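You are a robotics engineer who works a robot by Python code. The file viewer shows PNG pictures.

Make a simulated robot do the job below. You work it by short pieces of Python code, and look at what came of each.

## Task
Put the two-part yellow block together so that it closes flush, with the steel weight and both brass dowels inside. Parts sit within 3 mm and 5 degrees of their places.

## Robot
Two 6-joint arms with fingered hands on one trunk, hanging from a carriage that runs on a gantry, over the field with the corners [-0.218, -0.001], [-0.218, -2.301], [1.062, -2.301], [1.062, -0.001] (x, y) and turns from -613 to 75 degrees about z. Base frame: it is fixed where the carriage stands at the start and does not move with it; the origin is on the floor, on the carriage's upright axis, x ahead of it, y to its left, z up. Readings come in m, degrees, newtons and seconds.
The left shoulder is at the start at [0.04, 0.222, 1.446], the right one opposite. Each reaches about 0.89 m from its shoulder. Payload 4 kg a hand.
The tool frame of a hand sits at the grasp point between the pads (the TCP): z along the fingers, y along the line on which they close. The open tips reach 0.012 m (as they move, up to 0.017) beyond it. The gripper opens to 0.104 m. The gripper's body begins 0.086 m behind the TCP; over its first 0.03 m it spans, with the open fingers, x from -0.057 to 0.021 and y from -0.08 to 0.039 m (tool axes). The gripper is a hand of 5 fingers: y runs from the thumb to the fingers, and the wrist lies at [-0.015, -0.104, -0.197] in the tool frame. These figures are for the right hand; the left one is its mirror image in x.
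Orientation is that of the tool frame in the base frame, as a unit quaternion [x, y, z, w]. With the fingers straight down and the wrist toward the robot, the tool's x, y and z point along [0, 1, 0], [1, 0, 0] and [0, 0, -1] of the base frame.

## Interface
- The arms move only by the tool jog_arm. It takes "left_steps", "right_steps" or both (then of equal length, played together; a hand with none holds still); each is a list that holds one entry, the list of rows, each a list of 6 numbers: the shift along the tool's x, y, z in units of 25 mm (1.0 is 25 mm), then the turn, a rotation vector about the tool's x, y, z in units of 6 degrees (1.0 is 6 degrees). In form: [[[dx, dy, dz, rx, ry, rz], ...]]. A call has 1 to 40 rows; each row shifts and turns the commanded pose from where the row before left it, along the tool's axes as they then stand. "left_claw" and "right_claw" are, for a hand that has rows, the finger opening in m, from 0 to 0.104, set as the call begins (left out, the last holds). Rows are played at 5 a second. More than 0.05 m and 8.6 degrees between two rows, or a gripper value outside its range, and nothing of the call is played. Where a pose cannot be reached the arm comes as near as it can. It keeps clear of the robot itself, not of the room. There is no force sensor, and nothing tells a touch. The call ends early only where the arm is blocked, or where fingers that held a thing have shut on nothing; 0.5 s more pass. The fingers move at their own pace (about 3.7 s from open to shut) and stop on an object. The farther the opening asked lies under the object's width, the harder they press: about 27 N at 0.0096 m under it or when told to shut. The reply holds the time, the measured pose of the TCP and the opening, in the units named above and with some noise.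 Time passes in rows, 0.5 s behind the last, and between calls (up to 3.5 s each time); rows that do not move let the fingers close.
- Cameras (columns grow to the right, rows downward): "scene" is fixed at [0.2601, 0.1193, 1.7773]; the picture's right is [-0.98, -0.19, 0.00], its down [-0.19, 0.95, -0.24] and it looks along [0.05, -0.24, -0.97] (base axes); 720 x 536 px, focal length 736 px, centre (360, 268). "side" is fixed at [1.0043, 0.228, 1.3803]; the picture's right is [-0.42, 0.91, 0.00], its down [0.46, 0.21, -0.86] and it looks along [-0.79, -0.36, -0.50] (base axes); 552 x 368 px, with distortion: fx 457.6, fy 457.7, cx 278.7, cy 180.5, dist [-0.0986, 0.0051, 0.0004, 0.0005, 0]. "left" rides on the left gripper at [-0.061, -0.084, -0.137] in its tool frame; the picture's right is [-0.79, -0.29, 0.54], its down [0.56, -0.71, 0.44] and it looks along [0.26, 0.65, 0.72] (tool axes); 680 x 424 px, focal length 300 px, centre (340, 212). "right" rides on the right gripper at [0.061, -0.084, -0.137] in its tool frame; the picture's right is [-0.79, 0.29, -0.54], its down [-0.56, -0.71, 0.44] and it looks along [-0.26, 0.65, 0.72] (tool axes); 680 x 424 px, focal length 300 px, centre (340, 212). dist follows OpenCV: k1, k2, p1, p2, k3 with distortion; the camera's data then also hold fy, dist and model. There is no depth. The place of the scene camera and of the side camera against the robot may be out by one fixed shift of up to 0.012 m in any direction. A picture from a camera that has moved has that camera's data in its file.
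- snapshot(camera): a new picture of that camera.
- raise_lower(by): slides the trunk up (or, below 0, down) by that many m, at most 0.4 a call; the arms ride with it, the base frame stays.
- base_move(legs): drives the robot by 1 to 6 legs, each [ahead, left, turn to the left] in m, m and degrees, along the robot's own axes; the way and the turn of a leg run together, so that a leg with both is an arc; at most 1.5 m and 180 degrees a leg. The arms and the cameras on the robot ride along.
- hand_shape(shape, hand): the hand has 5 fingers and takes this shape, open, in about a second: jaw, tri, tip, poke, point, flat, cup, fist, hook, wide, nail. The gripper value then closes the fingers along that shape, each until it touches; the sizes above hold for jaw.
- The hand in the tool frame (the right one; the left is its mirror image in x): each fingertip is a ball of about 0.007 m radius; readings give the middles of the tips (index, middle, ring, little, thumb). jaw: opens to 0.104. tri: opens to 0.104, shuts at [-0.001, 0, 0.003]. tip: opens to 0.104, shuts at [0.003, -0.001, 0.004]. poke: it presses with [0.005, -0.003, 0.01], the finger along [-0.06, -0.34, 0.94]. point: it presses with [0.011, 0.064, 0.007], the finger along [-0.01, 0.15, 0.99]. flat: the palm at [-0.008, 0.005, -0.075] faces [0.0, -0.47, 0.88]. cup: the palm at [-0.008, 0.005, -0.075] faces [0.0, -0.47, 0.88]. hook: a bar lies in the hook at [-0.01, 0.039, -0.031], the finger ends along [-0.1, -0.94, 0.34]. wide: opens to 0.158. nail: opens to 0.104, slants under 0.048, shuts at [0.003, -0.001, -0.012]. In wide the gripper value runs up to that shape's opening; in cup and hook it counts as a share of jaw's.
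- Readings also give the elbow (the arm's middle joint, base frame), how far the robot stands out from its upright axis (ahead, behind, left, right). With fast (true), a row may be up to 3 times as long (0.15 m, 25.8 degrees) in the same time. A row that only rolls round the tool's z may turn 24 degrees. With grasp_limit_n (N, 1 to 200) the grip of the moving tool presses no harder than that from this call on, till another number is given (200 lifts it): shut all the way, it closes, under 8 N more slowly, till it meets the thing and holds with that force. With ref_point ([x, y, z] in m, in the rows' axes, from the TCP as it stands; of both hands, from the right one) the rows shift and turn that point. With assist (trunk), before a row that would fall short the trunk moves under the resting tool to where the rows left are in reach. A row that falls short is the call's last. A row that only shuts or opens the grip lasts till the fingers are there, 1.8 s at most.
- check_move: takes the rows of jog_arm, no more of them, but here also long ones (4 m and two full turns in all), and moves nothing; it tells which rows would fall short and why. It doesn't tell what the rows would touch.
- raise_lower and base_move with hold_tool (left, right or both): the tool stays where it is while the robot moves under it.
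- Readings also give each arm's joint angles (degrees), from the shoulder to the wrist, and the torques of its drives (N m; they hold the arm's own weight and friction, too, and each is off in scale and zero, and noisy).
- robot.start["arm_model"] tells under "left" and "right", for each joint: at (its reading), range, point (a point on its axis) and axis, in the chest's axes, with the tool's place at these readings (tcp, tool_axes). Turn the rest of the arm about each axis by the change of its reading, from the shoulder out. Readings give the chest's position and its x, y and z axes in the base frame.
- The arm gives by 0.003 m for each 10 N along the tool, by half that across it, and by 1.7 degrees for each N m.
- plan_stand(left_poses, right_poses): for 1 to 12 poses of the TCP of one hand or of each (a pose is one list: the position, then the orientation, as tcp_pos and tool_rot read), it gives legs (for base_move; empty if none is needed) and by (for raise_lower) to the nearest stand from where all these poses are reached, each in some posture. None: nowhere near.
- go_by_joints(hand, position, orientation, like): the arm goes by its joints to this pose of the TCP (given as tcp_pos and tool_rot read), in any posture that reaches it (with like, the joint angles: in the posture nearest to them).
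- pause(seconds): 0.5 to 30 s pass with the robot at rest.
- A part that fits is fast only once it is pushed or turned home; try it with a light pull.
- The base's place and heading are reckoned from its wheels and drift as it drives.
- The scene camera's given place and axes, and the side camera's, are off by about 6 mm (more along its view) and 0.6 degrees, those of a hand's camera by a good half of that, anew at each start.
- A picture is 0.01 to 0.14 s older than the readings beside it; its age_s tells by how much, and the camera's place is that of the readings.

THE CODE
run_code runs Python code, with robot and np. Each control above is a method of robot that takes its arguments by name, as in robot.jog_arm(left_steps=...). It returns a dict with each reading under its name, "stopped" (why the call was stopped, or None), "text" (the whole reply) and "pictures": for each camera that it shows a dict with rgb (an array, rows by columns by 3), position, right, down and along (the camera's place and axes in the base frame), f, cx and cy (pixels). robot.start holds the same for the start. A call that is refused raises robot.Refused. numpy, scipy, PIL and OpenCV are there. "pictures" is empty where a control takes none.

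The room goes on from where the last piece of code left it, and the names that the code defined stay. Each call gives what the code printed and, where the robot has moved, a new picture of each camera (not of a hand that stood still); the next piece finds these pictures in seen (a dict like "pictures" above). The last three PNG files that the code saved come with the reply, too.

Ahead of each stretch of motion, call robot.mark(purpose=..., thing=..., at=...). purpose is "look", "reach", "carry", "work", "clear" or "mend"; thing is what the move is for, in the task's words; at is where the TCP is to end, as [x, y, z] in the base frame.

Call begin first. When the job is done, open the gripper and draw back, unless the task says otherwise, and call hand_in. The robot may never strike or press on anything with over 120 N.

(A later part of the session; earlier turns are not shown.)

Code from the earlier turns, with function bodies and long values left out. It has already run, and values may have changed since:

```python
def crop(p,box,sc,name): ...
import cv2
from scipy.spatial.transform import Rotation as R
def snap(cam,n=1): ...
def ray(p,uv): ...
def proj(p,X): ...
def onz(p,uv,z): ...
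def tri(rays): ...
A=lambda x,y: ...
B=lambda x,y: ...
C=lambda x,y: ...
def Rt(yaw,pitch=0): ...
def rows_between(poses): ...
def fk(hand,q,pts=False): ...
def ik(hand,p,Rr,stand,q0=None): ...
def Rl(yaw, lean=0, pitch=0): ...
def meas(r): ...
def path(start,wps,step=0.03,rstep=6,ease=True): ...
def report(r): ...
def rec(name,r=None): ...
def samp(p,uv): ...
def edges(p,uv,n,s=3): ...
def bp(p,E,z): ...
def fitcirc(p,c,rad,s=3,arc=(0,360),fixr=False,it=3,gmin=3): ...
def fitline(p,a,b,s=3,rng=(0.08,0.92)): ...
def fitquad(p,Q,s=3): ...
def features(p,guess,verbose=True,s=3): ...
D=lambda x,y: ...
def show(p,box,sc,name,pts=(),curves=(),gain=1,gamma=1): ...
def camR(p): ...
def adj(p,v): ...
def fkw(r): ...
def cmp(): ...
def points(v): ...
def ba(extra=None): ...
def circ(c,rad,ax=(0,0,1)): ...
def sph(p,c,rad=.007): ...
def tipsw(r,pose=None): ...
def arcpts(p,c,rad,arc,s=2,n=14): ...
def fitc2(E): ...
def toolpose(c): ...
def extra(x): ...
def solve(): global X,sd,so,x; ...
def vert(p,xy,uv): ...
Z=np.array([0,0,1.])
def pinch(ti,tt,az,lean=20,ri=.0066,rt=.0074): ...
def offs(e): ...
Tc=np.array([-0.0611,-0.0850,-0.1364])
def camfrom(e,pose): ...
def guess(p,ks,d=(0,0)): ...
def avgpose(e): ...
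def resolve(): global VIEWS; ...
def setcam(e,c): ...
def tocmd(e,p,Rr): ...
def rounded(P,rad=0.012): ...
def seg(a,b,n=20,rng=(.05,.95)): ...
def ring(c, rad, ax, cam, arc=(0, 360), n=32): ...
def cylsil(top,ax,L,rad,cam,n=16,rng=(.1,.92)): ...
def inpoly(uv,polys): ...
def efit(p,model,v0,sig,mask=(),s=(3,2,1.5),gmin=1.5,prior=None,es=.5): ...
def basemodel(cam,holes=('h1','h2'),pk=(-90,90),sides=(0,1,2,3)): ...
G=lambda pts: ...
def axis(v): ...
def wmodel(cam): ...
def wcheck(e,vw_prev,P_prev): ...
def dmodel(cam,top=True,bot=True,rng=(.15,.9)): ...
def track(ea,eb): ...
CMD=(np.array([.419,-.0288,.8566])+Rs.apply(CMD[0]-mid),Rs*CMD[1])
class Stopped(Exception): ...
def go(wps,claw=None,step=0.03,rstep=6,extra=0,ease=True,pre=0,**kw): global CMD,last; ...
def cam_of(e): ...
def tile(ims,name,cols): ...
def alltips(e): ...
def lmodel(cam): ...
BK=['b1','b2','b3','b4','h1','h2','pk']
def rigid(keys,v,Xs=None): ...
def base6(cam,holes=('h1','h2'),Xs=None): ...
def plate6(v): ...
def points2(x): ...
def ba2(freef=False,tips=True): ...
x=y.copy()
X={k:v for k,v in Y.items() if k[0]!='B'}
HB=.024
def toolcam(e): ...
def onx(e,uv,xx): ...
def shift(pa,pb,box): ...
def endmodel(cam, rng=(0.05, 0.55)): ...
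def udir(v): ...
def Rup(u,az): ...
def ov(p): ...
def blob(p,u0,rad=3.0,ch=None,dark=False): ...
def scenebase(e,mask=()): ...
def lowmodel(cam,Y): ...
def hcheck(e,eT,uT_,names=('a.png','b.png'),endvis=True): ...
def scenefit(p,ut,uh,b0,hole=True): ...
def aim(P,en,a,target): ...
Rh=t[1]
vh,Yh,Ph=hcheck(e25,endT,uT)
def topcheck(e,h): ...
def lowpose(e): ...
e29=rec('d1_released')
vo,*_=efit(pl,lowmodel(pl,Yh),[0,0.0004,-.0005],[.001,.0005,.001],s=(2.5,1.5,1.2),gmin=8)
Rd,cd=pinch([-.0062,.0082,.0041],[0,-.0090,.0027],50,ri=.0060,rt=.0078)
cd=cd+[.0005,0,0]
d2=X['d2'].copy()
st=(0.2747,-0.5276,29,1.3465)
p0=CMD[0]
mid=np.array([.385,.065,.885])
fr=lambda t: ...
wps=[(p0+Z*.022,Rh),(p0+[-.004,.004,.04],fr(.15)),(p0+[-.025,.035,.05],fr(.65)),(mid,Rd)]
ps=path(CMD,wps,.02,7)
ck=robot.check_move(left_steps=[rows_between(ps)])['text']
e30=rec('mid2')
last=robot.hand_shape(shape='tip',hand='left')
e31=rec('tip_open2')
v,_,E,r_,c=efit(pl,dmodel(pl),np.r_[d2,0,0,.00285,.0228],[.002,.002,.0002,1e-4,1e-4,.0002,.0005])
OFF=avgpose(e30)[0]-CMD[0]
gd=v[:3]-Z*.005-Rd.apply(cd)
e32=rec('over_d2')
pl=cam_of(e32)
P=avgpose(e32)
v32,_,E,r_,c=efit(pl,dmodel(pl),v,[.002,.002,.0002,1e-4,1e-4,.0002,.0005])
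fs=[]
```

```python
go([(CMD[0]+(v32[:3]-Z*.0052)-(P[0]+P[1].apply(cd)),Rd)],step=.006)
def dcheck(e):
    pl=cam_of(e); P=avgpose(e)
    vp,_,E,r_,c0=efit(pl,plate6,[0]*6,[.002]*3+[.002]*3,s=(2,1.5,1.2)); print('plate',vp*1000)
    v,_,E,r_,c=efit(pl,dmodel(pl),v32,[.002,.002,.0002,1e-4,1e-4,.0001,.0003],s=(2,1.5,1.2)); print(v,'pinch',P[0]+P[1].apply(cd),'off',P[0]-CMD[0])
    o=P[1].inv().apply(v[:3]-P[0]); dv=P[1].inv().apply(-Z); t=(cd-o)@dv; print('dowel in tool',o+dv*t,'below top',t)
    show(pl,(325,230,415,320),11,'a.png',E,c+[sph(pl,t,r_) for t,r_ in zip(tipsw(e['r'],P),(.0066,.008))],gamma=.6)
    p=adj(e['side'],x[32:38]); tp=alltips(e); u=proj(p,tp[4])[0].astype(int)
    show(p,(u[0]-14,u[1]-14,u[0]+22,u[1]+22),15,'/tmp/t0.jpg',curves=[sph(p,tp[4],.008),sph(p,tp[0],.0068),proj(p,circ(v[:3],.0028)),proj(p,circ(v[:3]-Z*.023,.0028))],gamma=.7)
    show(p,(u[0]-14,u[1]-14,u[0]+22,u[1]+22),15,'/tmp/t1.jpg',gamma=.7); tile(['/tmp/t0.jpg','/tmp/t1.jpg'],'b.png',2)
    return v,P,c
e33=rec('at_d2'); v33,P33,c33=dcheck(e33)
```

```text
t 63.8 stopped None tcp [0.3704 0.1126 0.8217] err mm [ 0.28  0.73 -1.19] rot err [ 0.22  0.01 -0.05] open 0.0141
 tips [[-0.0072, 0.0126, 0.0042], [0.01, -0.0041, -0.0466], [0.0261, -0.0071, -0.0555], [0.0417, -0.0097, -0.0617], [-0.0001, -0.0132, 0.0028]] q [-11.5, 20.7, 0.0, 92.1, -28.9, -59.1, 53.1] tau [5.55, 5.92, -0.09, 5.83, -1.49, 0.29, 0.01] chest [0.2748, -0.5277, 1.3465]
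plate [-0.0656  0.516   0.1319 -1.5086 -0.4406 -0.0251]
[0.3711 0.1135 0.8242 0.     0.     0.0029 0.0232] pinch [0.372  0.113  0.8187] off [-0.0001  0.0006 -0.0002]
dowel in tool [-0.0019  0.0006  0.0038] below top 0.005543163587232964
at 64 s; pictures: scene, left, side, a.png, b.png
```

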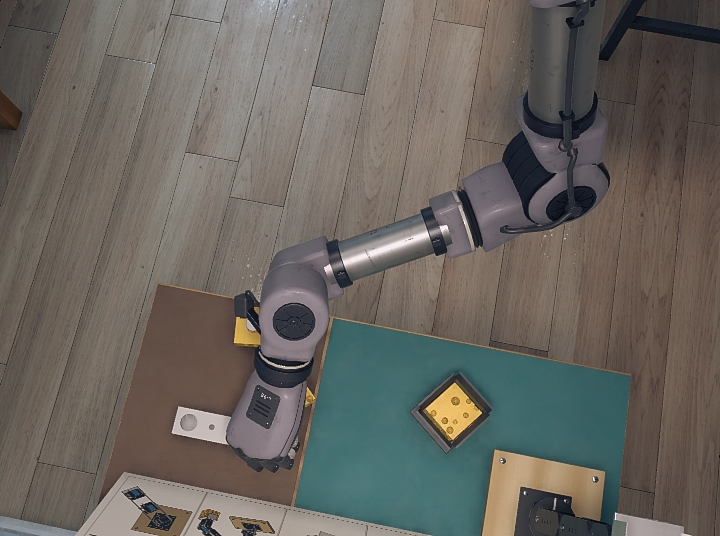

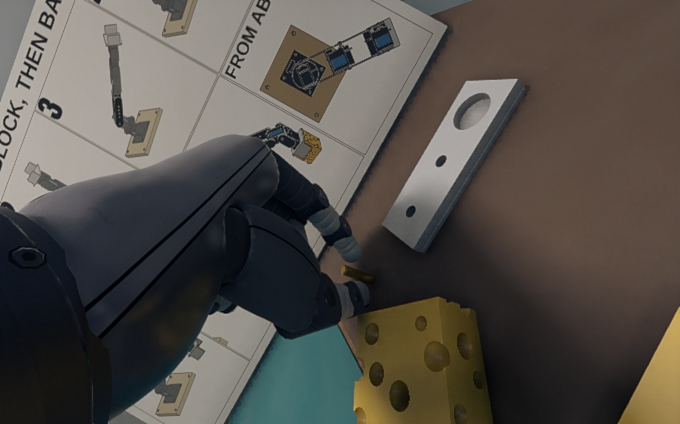

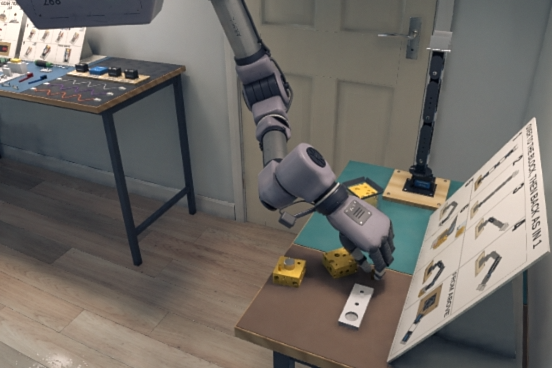

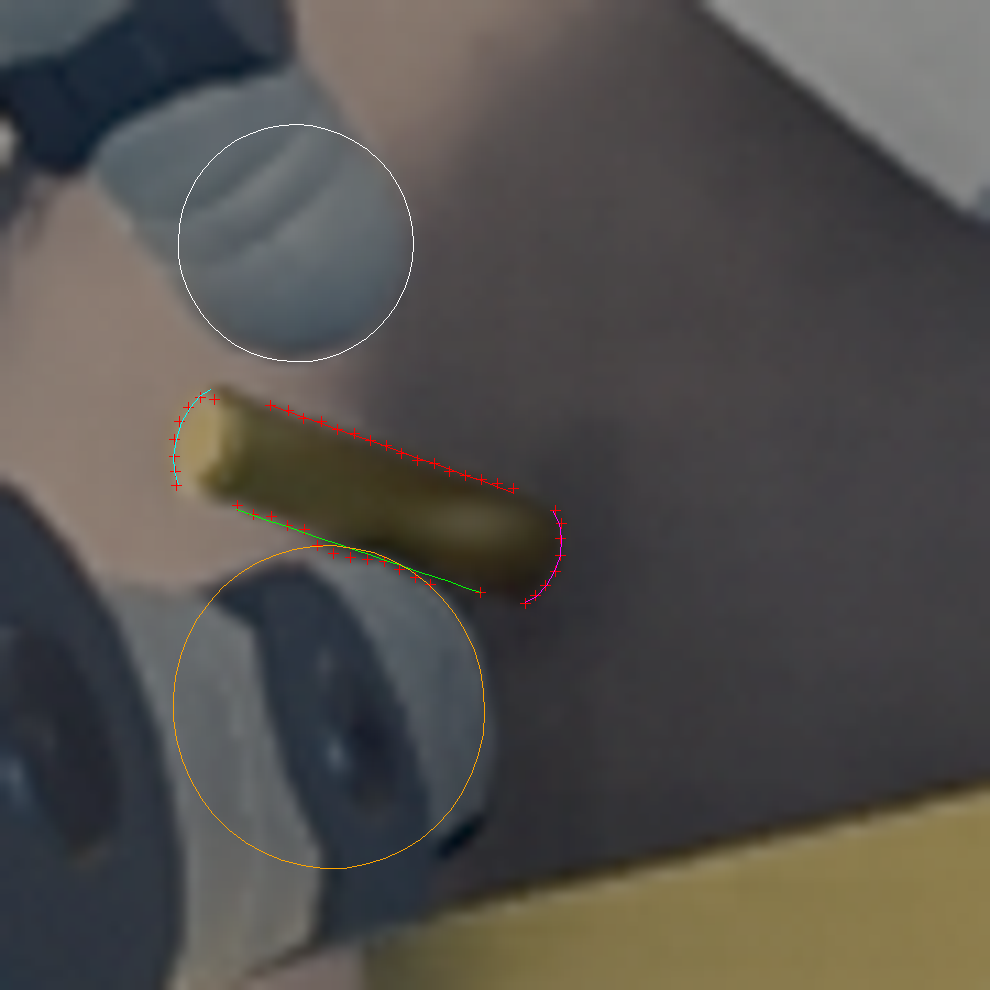

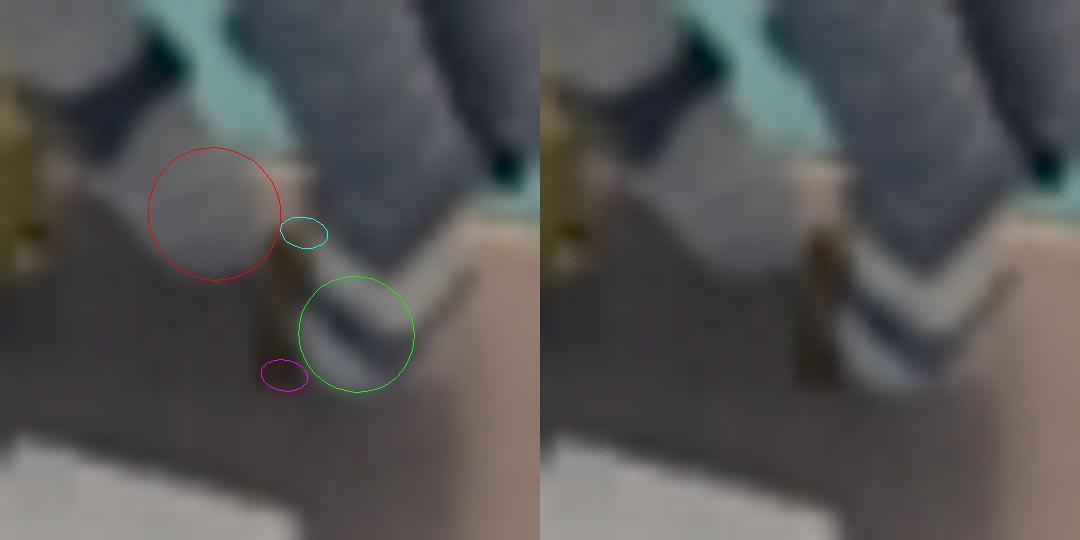

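```python
go([],claw=0.008,extra=1,grasp_limit_n=3)
e34=rec('near_d2'); v34,P34,c34=dcheck(e34); print(shift(e33['left'],e34['left'],(340,264,352,276)))
```

```text
t 64.9 stopped None tcp [0.3704 0.1127 0.822 ] err mm [ 0.28  0.83 -0.89] rot err [ 0.22  0.01 -0.05] open 0.0106
 tips [[-0.0062, 0.0071, 0.0026], [0.0105, -0.0041, -0.0502], [0.0259, -0.0064, -0.0581], [0.0422, -0.009, -0.0642], [-0.0009, -0.009, 0.0022]] q [-11.6, 20.7, 0.0, 92.1, -28.8, -59.1, 53.1] tau [5.33, 6.31, -0.18, 5.96, -1.42, 0.27, 0.0] chest [0.2747, -0.5276, 1.3465]
plate [-0.3355  0.3564 -0.3134 -1.5472 -0.5279 -0.411 ]
[0.371  0.1132 0.8242 0.     0.     0.0028 0.0232] pinch [0.3717 0.1129 0.8186] off [-0.0004  0.0005 -0.0003]
dowel in tool [-0.0021  0.0004  0.0037] below top 0.005607536554393709
(array([-0.1 ,  0.02]), 0.853)
at 65 s; pictures: scene, left, side, a.png, b.png
```

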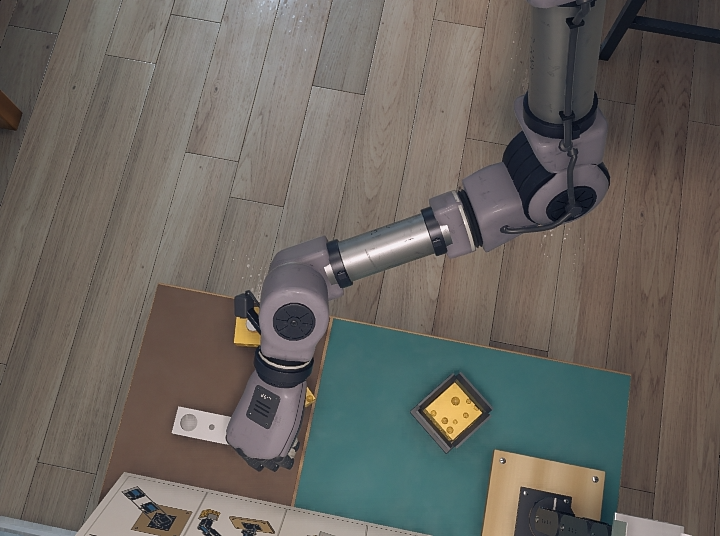

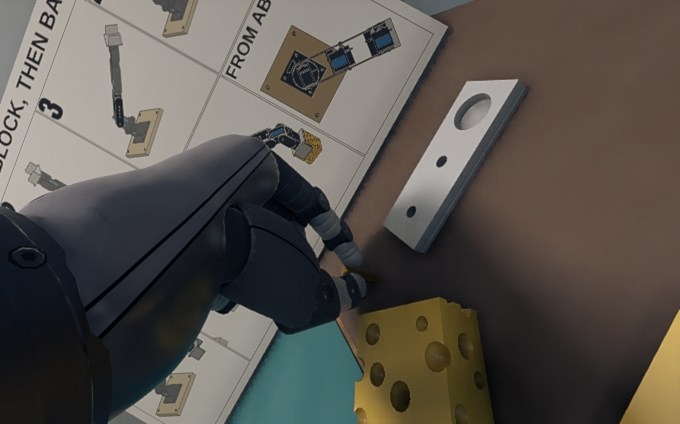

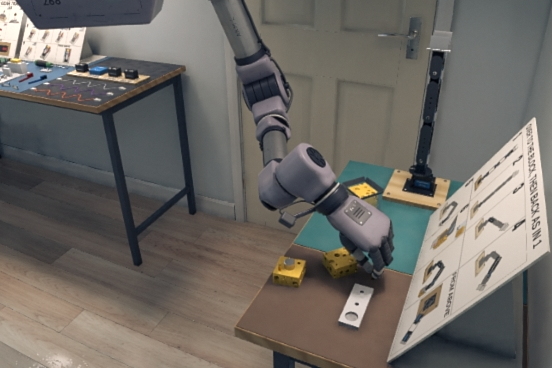

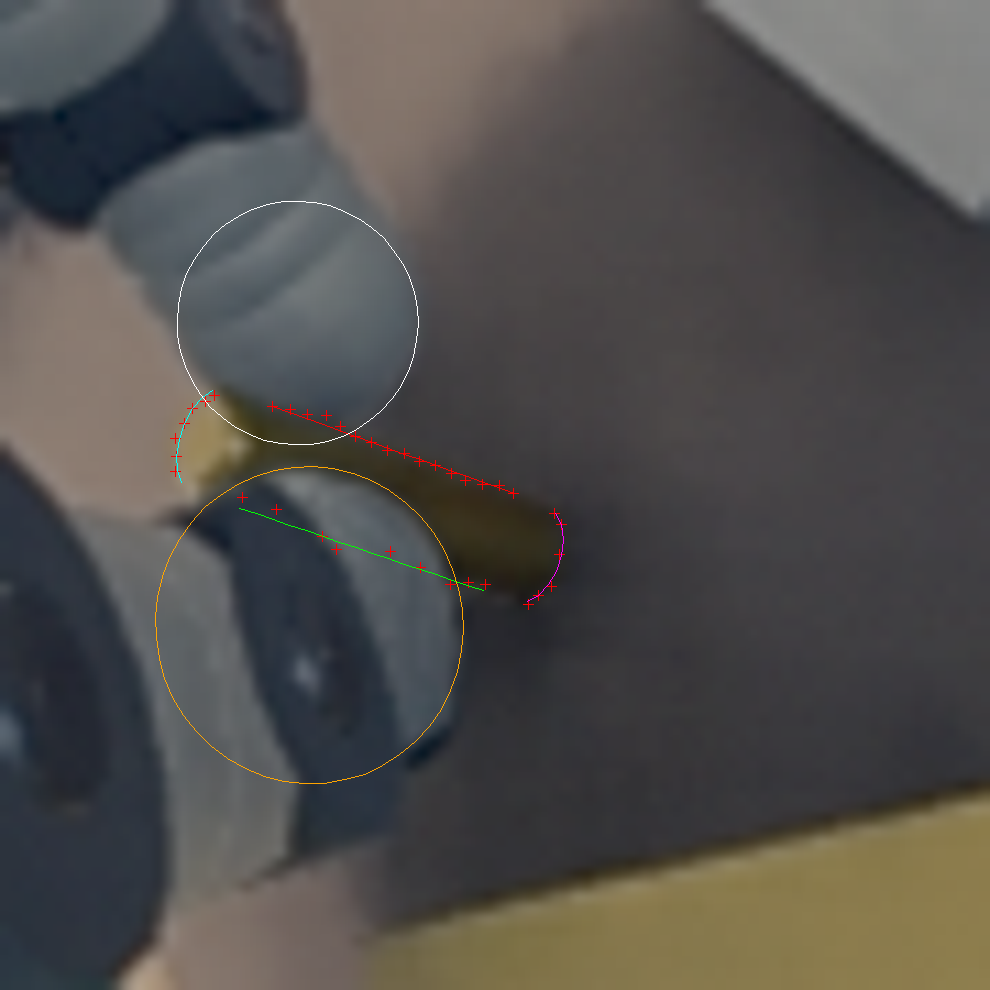

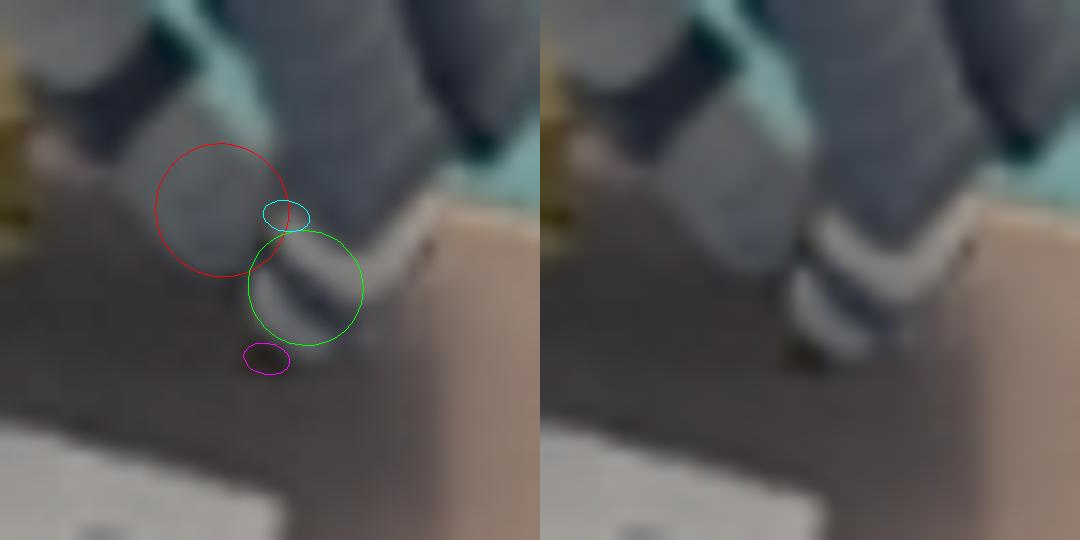

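```python
try: go([],claw=0.0,extra=1,grasp_limit_n=3)
except Stopped as s: print(s)
e35=rec('grip_d2'); pl=cam_of(e35); P=avgpose(e35)
show(pl,(325,230,415,320),11,'a.png',curves=c33+[sph(pl,t,r_) for t,r_ in zip(tipsw(last,P),(.0066,.008))],gamma=.6)
```

```text
t 65.6 stopped None tcp [0.3705 0.1127 0.8222] err mm [ 0.38  0.83 -0.69] rot err [ 0.22  0.01 -0.05] open 0.0063
 tips [[-0.0056, 0.0078, 0.0039], [0.0106, -0.004, -0.0529], [0.0272, -0.0067, -0.0614], [0.0415, -0.0083, -0.0666], [0.0004, -0.009, 0.0033]] q [-11.5, 20.7, 0.0, 92.1, -28.8, -59.1, 53.1] tau [5.08, 5.98, -0.43, 5.93, -1.38, 0.21, -0.02] chest [0.2747, -0.5276, 1.3465]
at 66 s; pictures: scene, left, side, a.png
```

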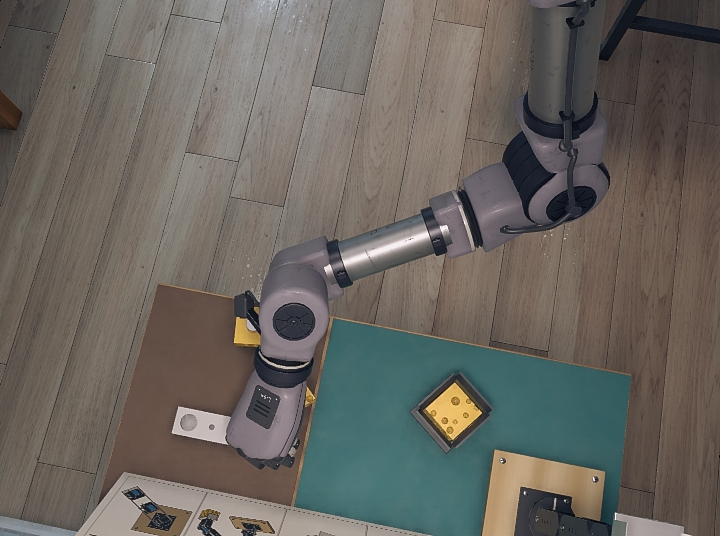

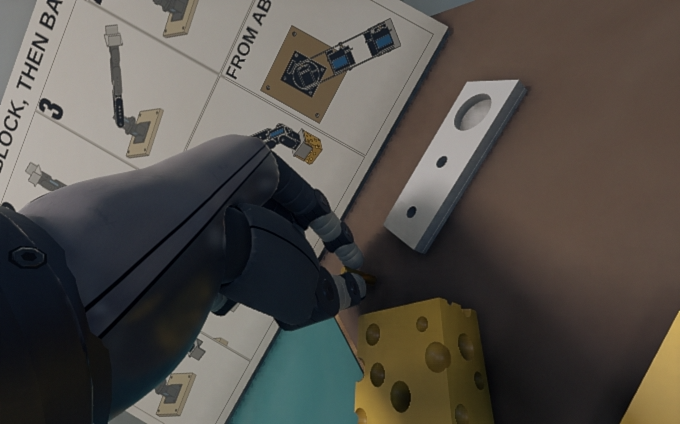

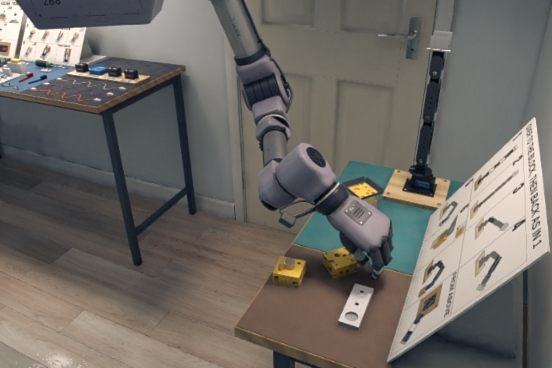

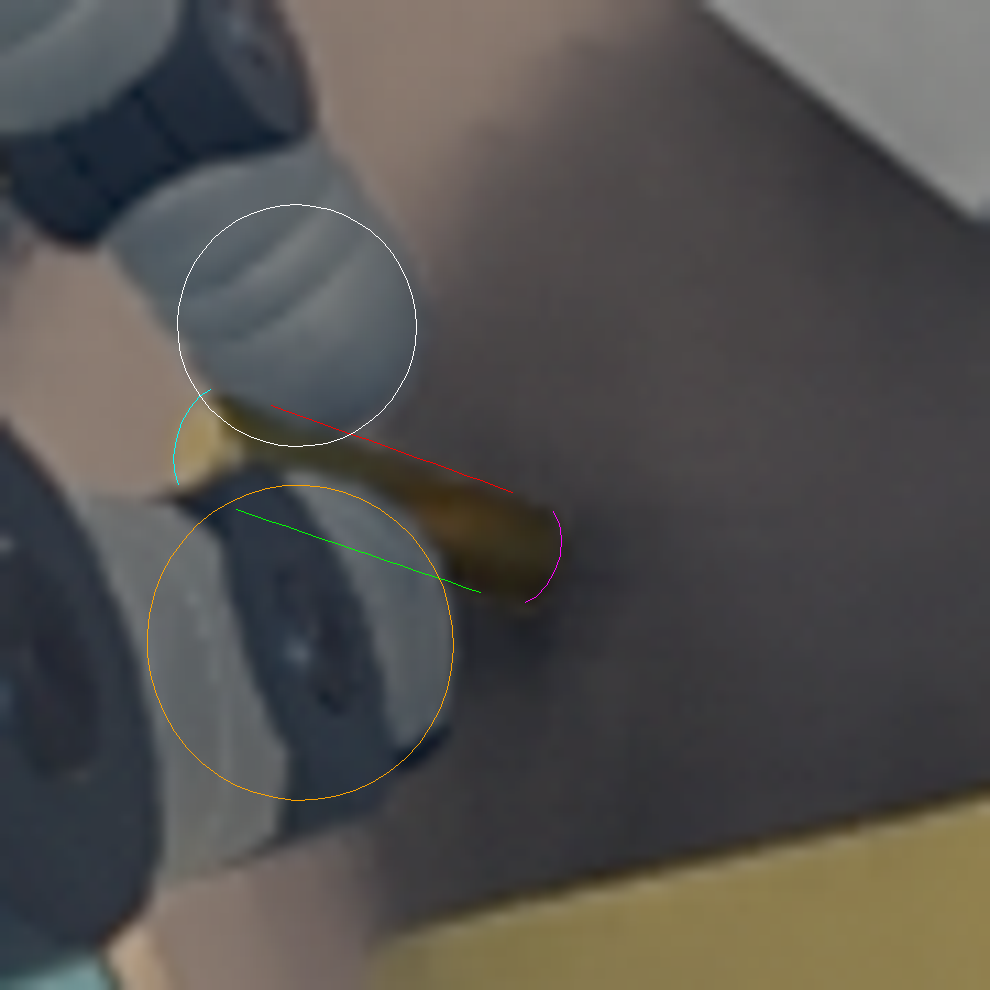

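```python
robot.mark(purpose='carry',thing='second brass dowel',at=[float(v) for v in Yh['h2']+Z*.014])
try: go([(CMD[0]+Z*.008,Rd)],step=.004,pre=1)
except Stopped as s: print(s)
e36=rec('lift_d2'); pl=cam_of(e36); P=avgpose(e36)
show(pl,(325,230,415,320),11,'a.png',curves=c33+[sph(pl,t,r_) for t,r_ in zip(tipsw(last,P),(.0066,.008))],gamma=.6)
p=adj(e36['side'],x[32:38]); show(p,(350,245,395,290),20,'b.png',gamma=.6)
```

```text
t 66.7 stopped None tcp [0.3704 0.1133 0.831 ] err mm [0.28 1.43 0.11] rot err [ 0.22  0.01 -0.05] open 0.0074
 tips [[-0.0065, 0.0077, 0.0033], [0.0106, -0.004, -0.0529], [0.0272, -0.0067, -0.0614], [0.0415, -0.0083, -0.0666], [-0.0001, -0.0101, 0.0019]] q [-11.8, 21.2, 0.0, 93.7, -28.1, -60.3, 52.4] tau [5.07, 6.62, -0.3, 6.4, -1.37, 0.19, -0.01] chest [0.2747, -0.5276, 1.3465]
at 67 s; pictures: scene, left, side, a.png, b.png
```

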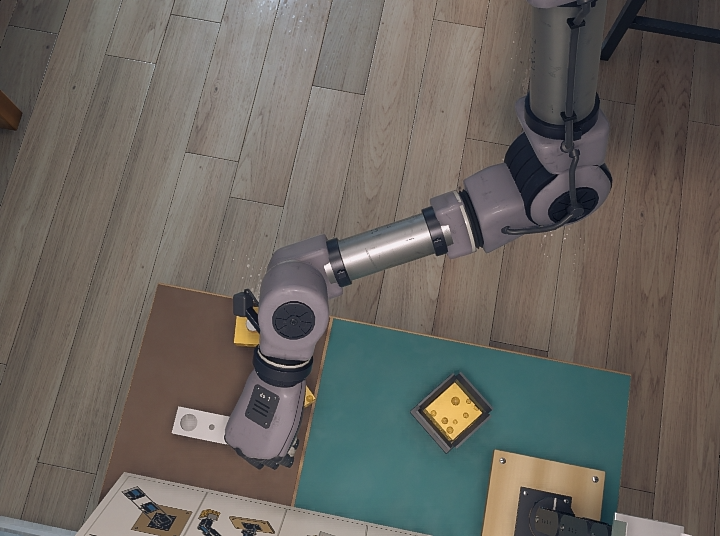

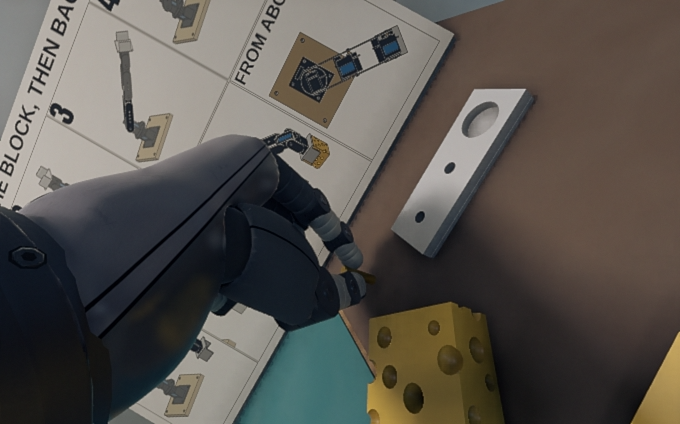

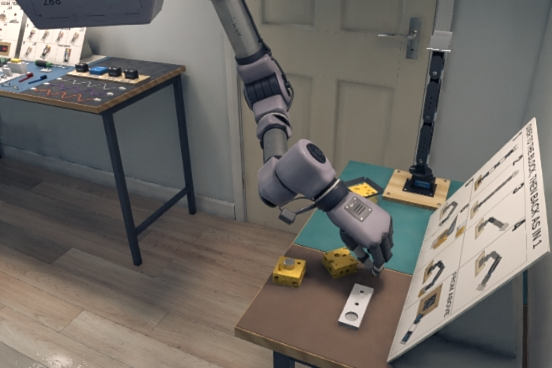

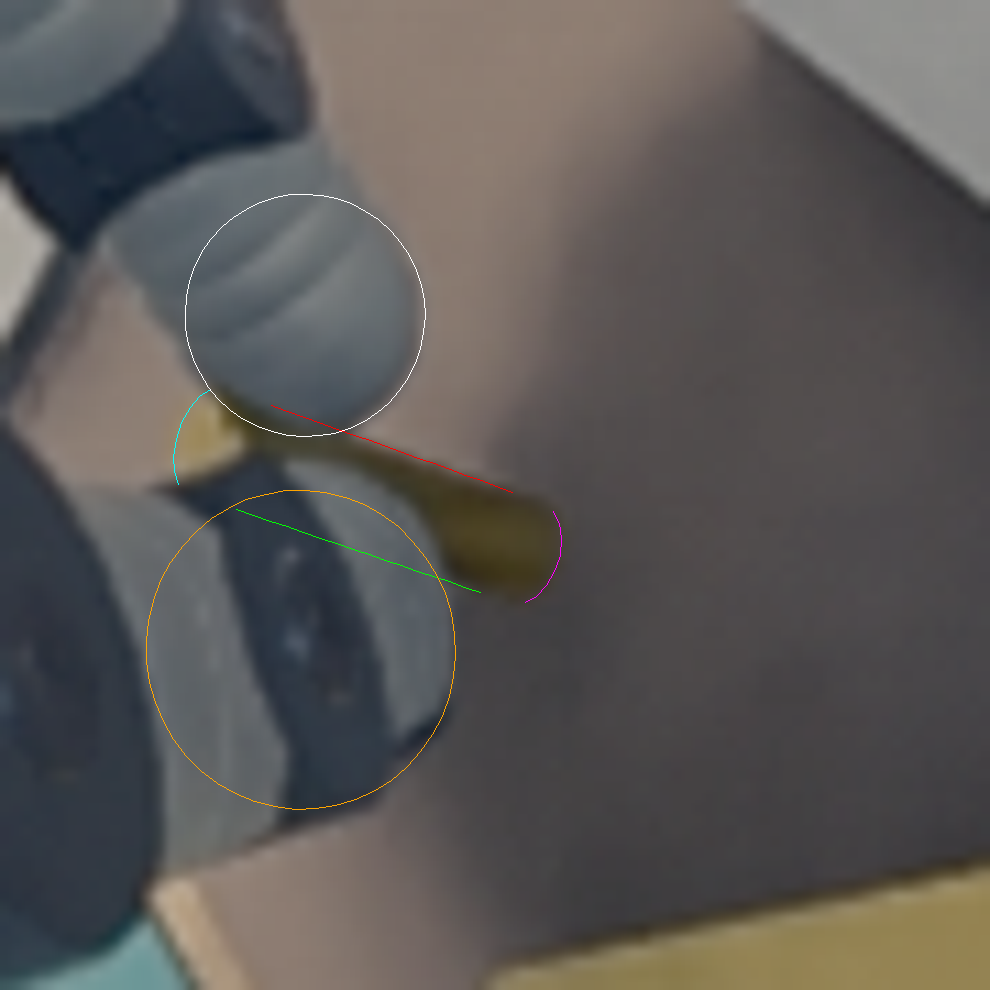

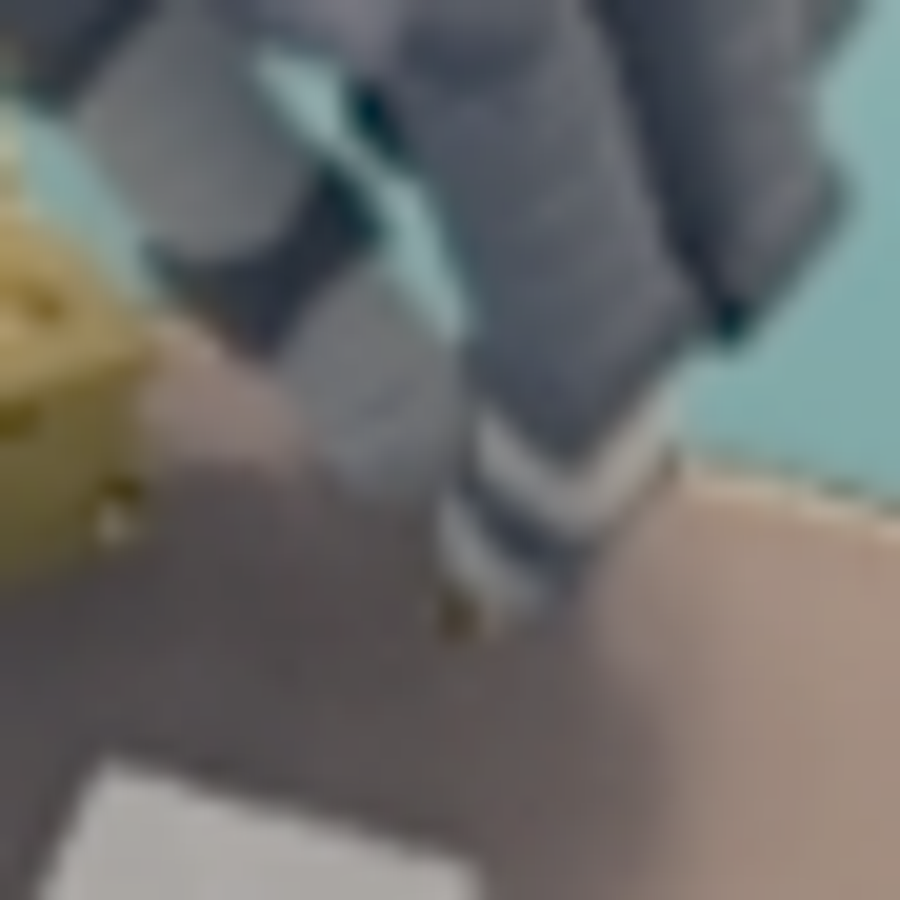

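```python
p=cam_of(e33); v,_,E,r_,c=efit(p,dmodel(p),np.r_[v33[:2]+[.0002,-.0004],.8246,0,0,.00285,.0231],[.002,.002,1e-5,1e-4,1e-4,.0001,.0003],s=(1.5,1.2))
topT=P33[1].inv().apply(v[:3]-P33[0]); upT=P33[1].inv().apply(Z); LD,RD_=v[6],v[5]; print(topT,upT,LD,RD_)
top=P[0]+P[1].apply(topT); p0=CMD[0]; p1=p0+(Yh['h2']+Z*(.0233+.008)-top); zt=p0[2]+.036
go([(q,Rd) for q in rounded([p0,np.r_[p0[:2],zt],np.r_[p1[:2],zt],p1],.014)],step=.014)
e37=rec('d2_over')
thumbm=[(300,262),(340,273.5),(348,269.5),(356,270.5),(363,274),(367.5,282),(368.5,292),(366,300),(358,308),(300,335)]
indexm=[(300,200),(335,195),(355,238),(364.5,254),(364.5,263),(359,270.5),(349,270),(341,263),(332,250),(300,235)]
def d2check(e,names=('a.png','b.png'),bot=True):
    pl=cam_of(e); P=avgpose(e)
    wm=cv2.convexHull(np.r_[proj(pl,circ(Yh['pk']+Z*.0125,.0115)),proj(pl,circ(Yh['pk'],.0115))].astype(np.float32))[:,0]
    dm=[(339,263),(347,263),(379,274),(378,287),(362,287),(339,277)]
    def bm(v):
        Y,up=rigid(BK,np.r_[v[:3],0,0,v[3]],Yh)
        return [seg(Y['b%d'%(i+1)],Y['b%d'%((i+1)%4+1)],30) for i in range(4)]+[seg(Y['b1'],Y['b1']-up*HB,14,(.1,.9)),seg(Y['b2'],Y['b2']-up*HB,14,(.1,.7)),seg(Y['b1']-up*HB,Y['b2']-up*HB,14,(.35,.9))]
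    vb,sb,Eb,rb,cb=efit(pl,bm,[0,0,0,0],[.001,.001,.0004,.003],[thumbm,indexm,wm,dm]); print('base',vb*1000,sb*1000,rb)
    top=P[0]+P[1].apply(topT); a=P[1].apply(upT)
    v,s_,E,r_,c=efit(pl,dmodel(pl,bot=bot),np.r_[top,a[:2]/a[2],RD_,LD],[.0006,.0006,.0002,.02,.02,.00005,.00005],[thumbm,wm],s=(1.5,1.2,1))
    print('dowel shift in hand',(v[:3]-top)*1000,'tilt',np.degrees(v[3:5]),'n',len(E),'\nend - hole',(v[:3]-axis(v[3:5])*.0233-Yh['h2']-vb[:3])*1000,'rigid',(top-a*.0233-Yh['h2']-vb[:3])*1000,'off',(P[0]-vb[:3]-CMD[0])*1000)
    show(pl,(325,200,485,335),7,names[0],E,c+cb+[proj(pl,circ(Yh['h2']+vb[:3],.003))],gamma=.6)
    show(pl,(335,255,395,300),16,names[1],curves=[proj(pl,circ(Yh['h2']+vb[:3],.003))],gamma=.6)
    return v,vb,P
v37,vb37,P37=d2check(e37)
```

```text
[-0.0005  0.0013 -0.0019] [ 0.3001  0.1858 -0.9357] 0.02313093261766157 0.002908197797221946
t 70.5 stopped None tcp [ 0.4077 -0.0176  0.8538] err mm [-1.09  1.36 -0.58] rot err [ 0.22  0.01 -0.05] open 0.0074
 tips [[-0.0065, 0.0077, 0.0033], [0.0106, -0.004, -0.0529], [0.0272, -0.0067, -0.0614], [0.0415, -0.0083, -0.0666], [-0.0001, -0.0101, 0.0019]] q [-15.9, -1.6, 0.0, 106.4, -46.7, -65.1, 43.8] tau [3.76, 0.57, -0.47, 6.75, -1.4, 0.44, 0.0] chest [0.2747, -0.5276, 1.3465]
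base [-0.035   0.3757 -0.3357  4.6291] [0.0566 0.1327 0.1518 1.8395] 0.10365815246397814
dowel shift in hand [-0.2432  0.1065  0.0359] tilt [-0.7351 -0.2688] n 29 
end - hole [-1.0313 -0.2368  8.6152] rigid [-1.0957 -0.4514  8.5771] off [-0.9478  0.4446  0.3358]
at 70 s; pictures: scene, left, side, a.png, b.png
```

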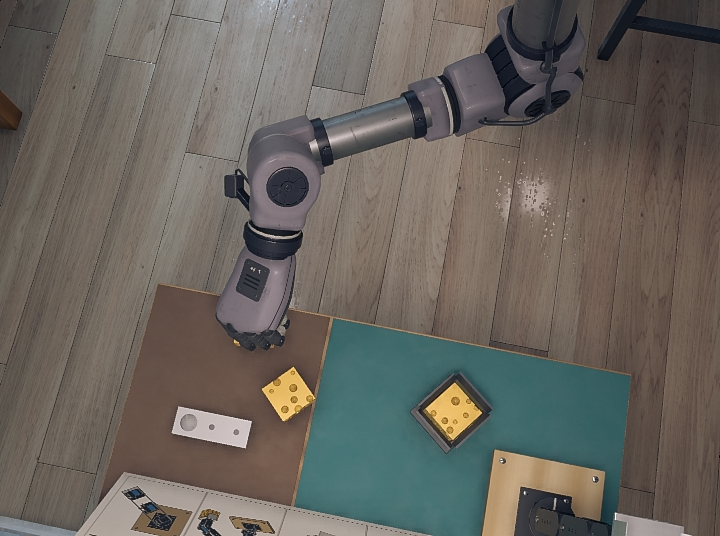

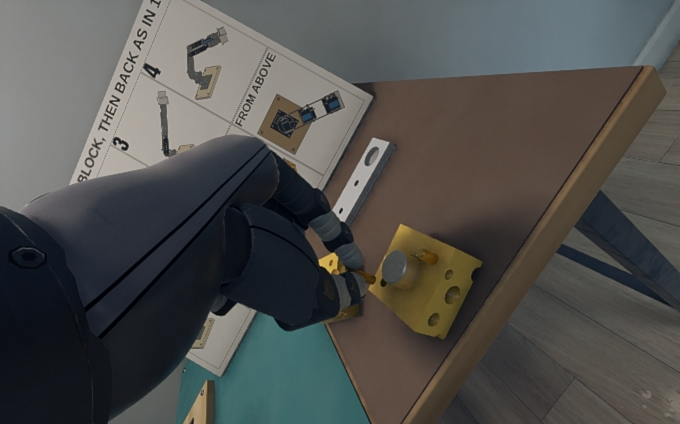

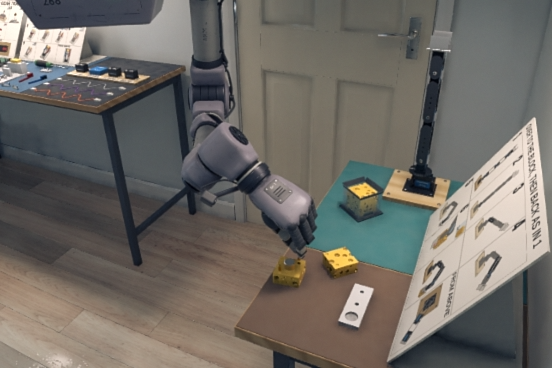

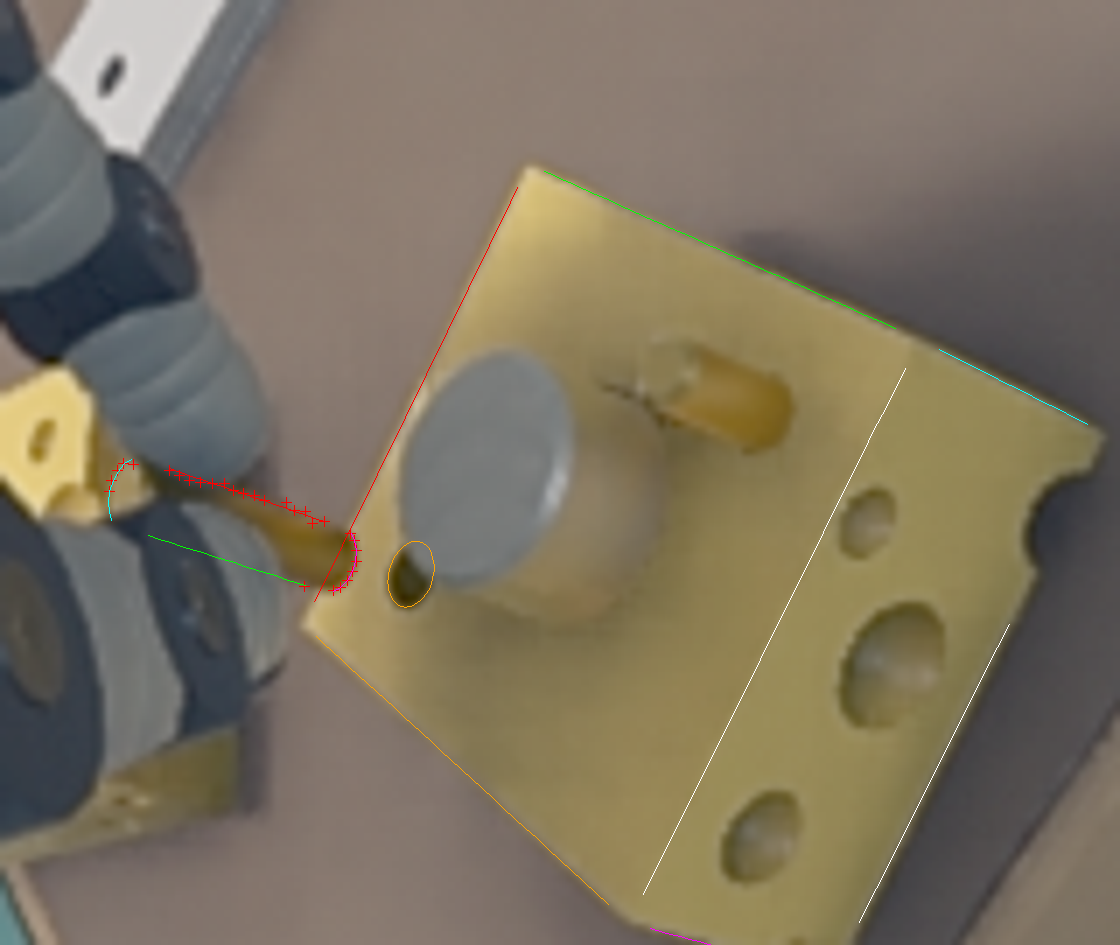

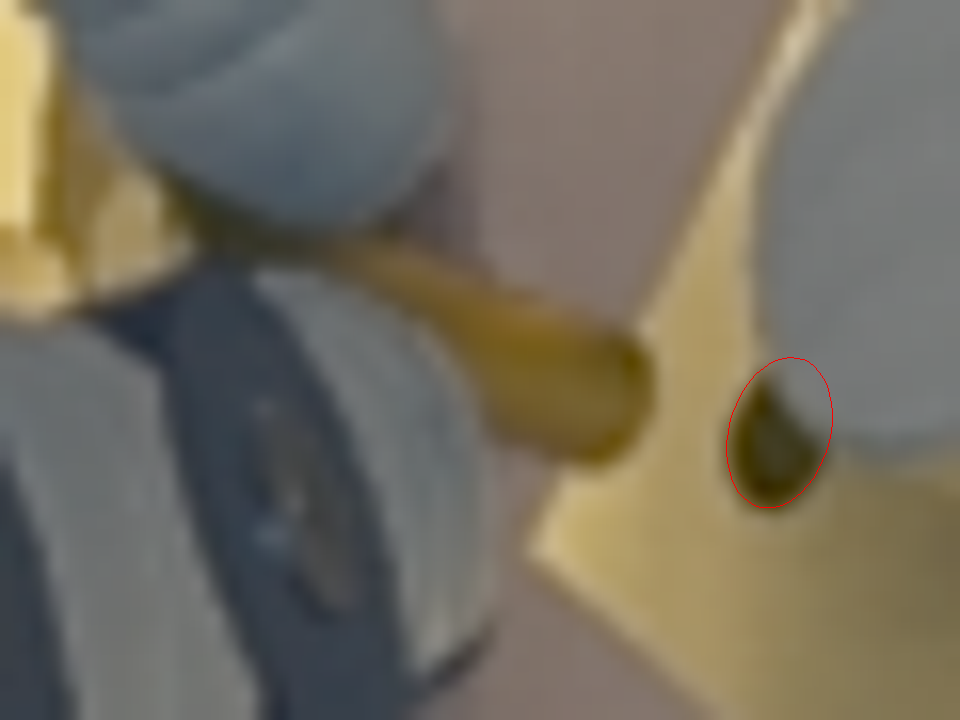

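```python
go([(CMD[0]+[.00105,.0003,-.0072],Rd)],step=.003)
e38=rec('d2_rim'); v38,vb38,P38=d2check(e38,names=('/tmp/x.jpg','b.png'))
def sidetile(items):
    fs=[]
    for i,(e,v,vb) in enumerate(items):
        p=adj(e['side'],x[32:38]); en=v[:3]-axis(v[3:5])*.0233-vb[:3]
        show(p,(284,243,314,273),18,'/tmp/t%d.jpg'%i,curves=[proj(p,circ(en,.0028)),proj(p,circ(Yh['h2'],.003))],gamma=.6); fs.append('/tmp/t%d.jpg'%i)
    tile(fs,'c.png',len(fs))
sidetile([(e37,v37,vb37),(e38,v38,vb38)])
```

```text
t 71.5 stopped None tcp [ 0.409  -0.0162  0.8468] err mm [-0.84  2.46 -0.38] rot err [ 0.22  0.01 -0.05] open 0.0074
 tips [[-0.0065, 0.0077, 0.0033], [0.0106, -0.004, -0.0529], [0.0272, -0.0067, -0.0614], [0.0415, -0.0083, -0.0666], [-0.0001, -0.0101, 0.0019]] q [-15.7, -1.5, 0.0, 104.8, -47.1, -64.1, 44.9] tau [4.28, 0.61, -0.04, 6.95, -1.51, 0.43, 0.01] chest [0.2747, -0.5276, 1.3465]
base [-0.3656  1.1228 -0.2364  3.4843] [0.0574 0.1358 0.1502 1.8954] 0.10047356818990093
dowel shift in hand [-0.329   0.1265  0.036 ] tilt [-0.6712 -0.4783] n 22 
end - hole [ 0.1359 -0.2217  1.0446] rigid [ 0.1966 -0.5256  1.0062] off [-0.7184  0.0572 -0.0363]
at 71 s; pictures: scene, left, side, b.png, c.png
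```

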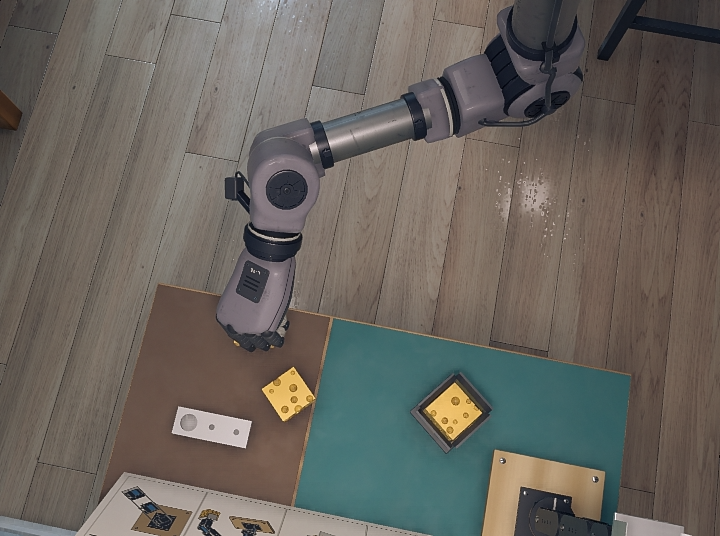

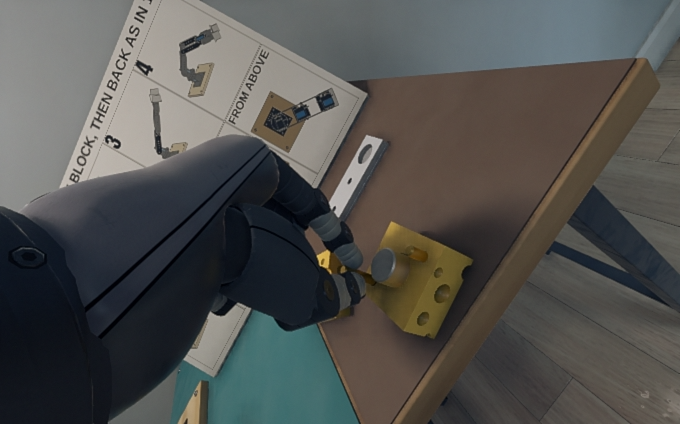

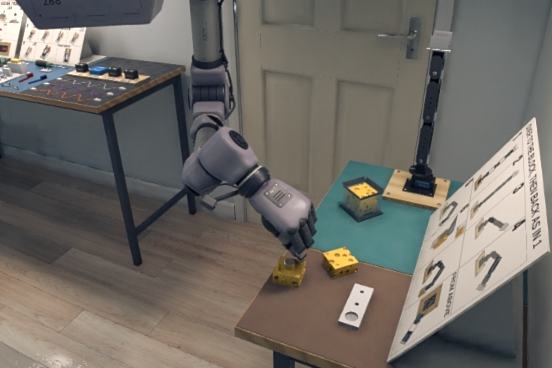

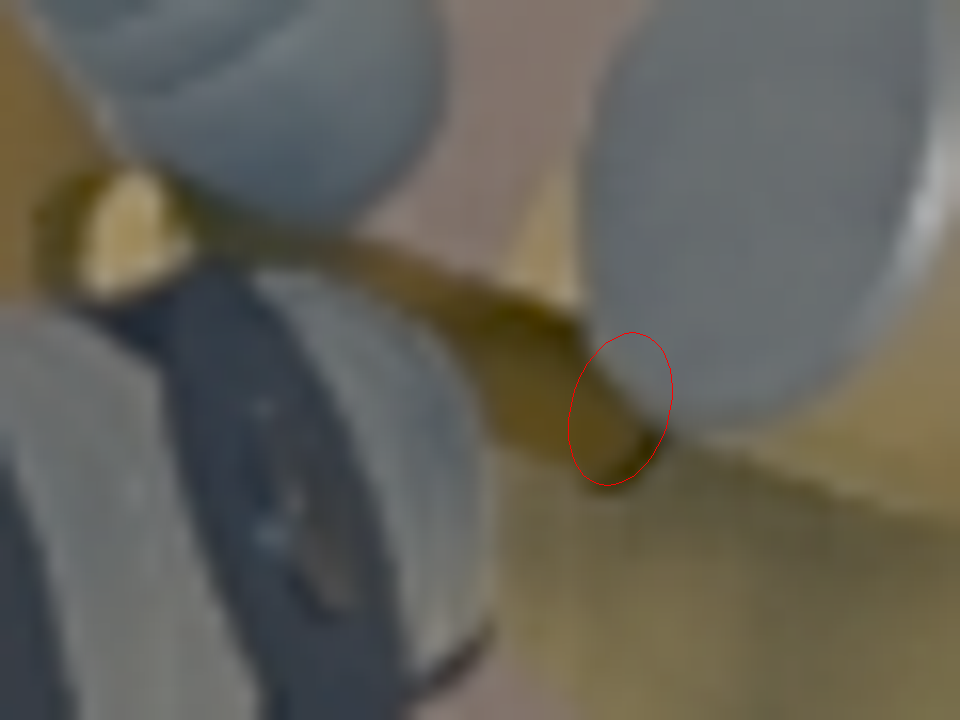

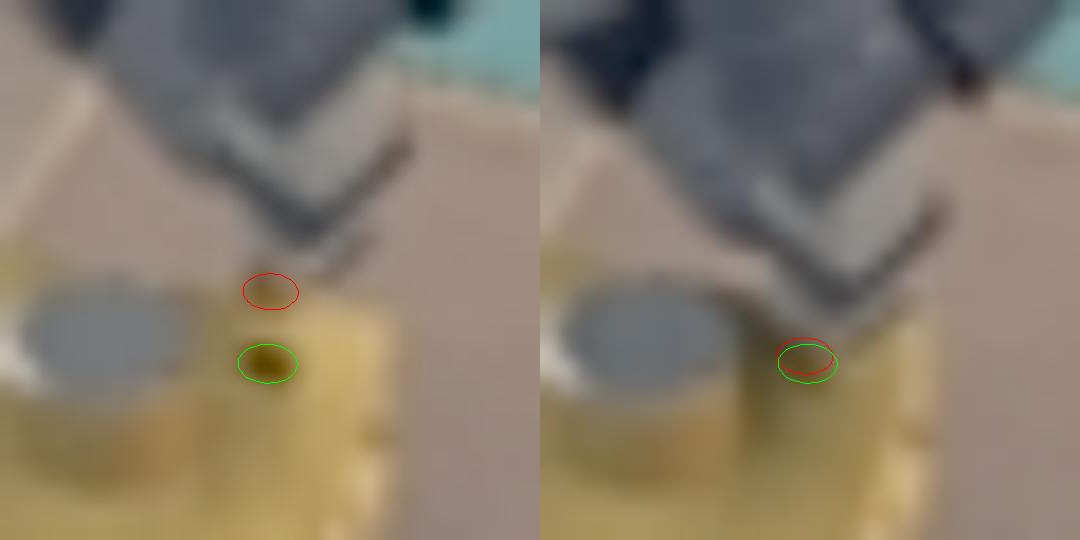

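```python
p=CMD[0]+[-.0003,.0003,0]
go([(p,Rd),(p-Z*.0036,Rd)],step=.0009,ease=False)
e39=rec('d2_in'); v39,vb39,P39=d2check(e39,names=('/tmp/x.jpg','b.png'),bot=False)
for nm,b in[('dowel top',(341,266,348,273)),('index',(338,240,358,266)),('thumb',(340,276,364,305))]: print(nm,shift(e38['left'],e39['left'],b))
```

```text
t 72.8 stopped None tcp [ 0.4096 -0.0161  0.8434] err mm [ 0.06  2.26 -0.18] rot err [ 0.22  0.01 -0.05] open 0.0074
 tips [[-0.0065, 0.0077, 0.0033], [0.0106, -0.004, -0.0529], [0.0272, -0.0067, -0.0614], [0.0415, -0.0083, -0.0666], [-0.0001, -0.0101, 0.0019]] q [-15.7, -1.3, 0.0, 104.1, -47.1, -63.7, 45.5] tau [4.16, 0.73, 0.01, 6.5, -1.56, 0.41, -0.01] chest [0.2747, -0.5276, 1.3465]
base [-0.0006  1.1418 -0.1743  2.3719] [0.0574 0.1366 0.1464 1.9467] 0.17772828198765186
dowel shift in hand [-0.3436  0.3017  0.0693] tilt [ 0.018 -0.111] n 19 
end - hole [-0.2645  0.7152 -2.2398] rigid [ 0.0906  0.3567 -2.3091] off [-0.5237  0.6654  0.2491]
dowel top (array([-0.32, -0.03]), 0.918)
index (array([ 0.09, -0.12]), 0.992)
thumb (array([-0.04,  0.03]), 0.996)
at 73 s; pictures: scene, left, side, b.png
```

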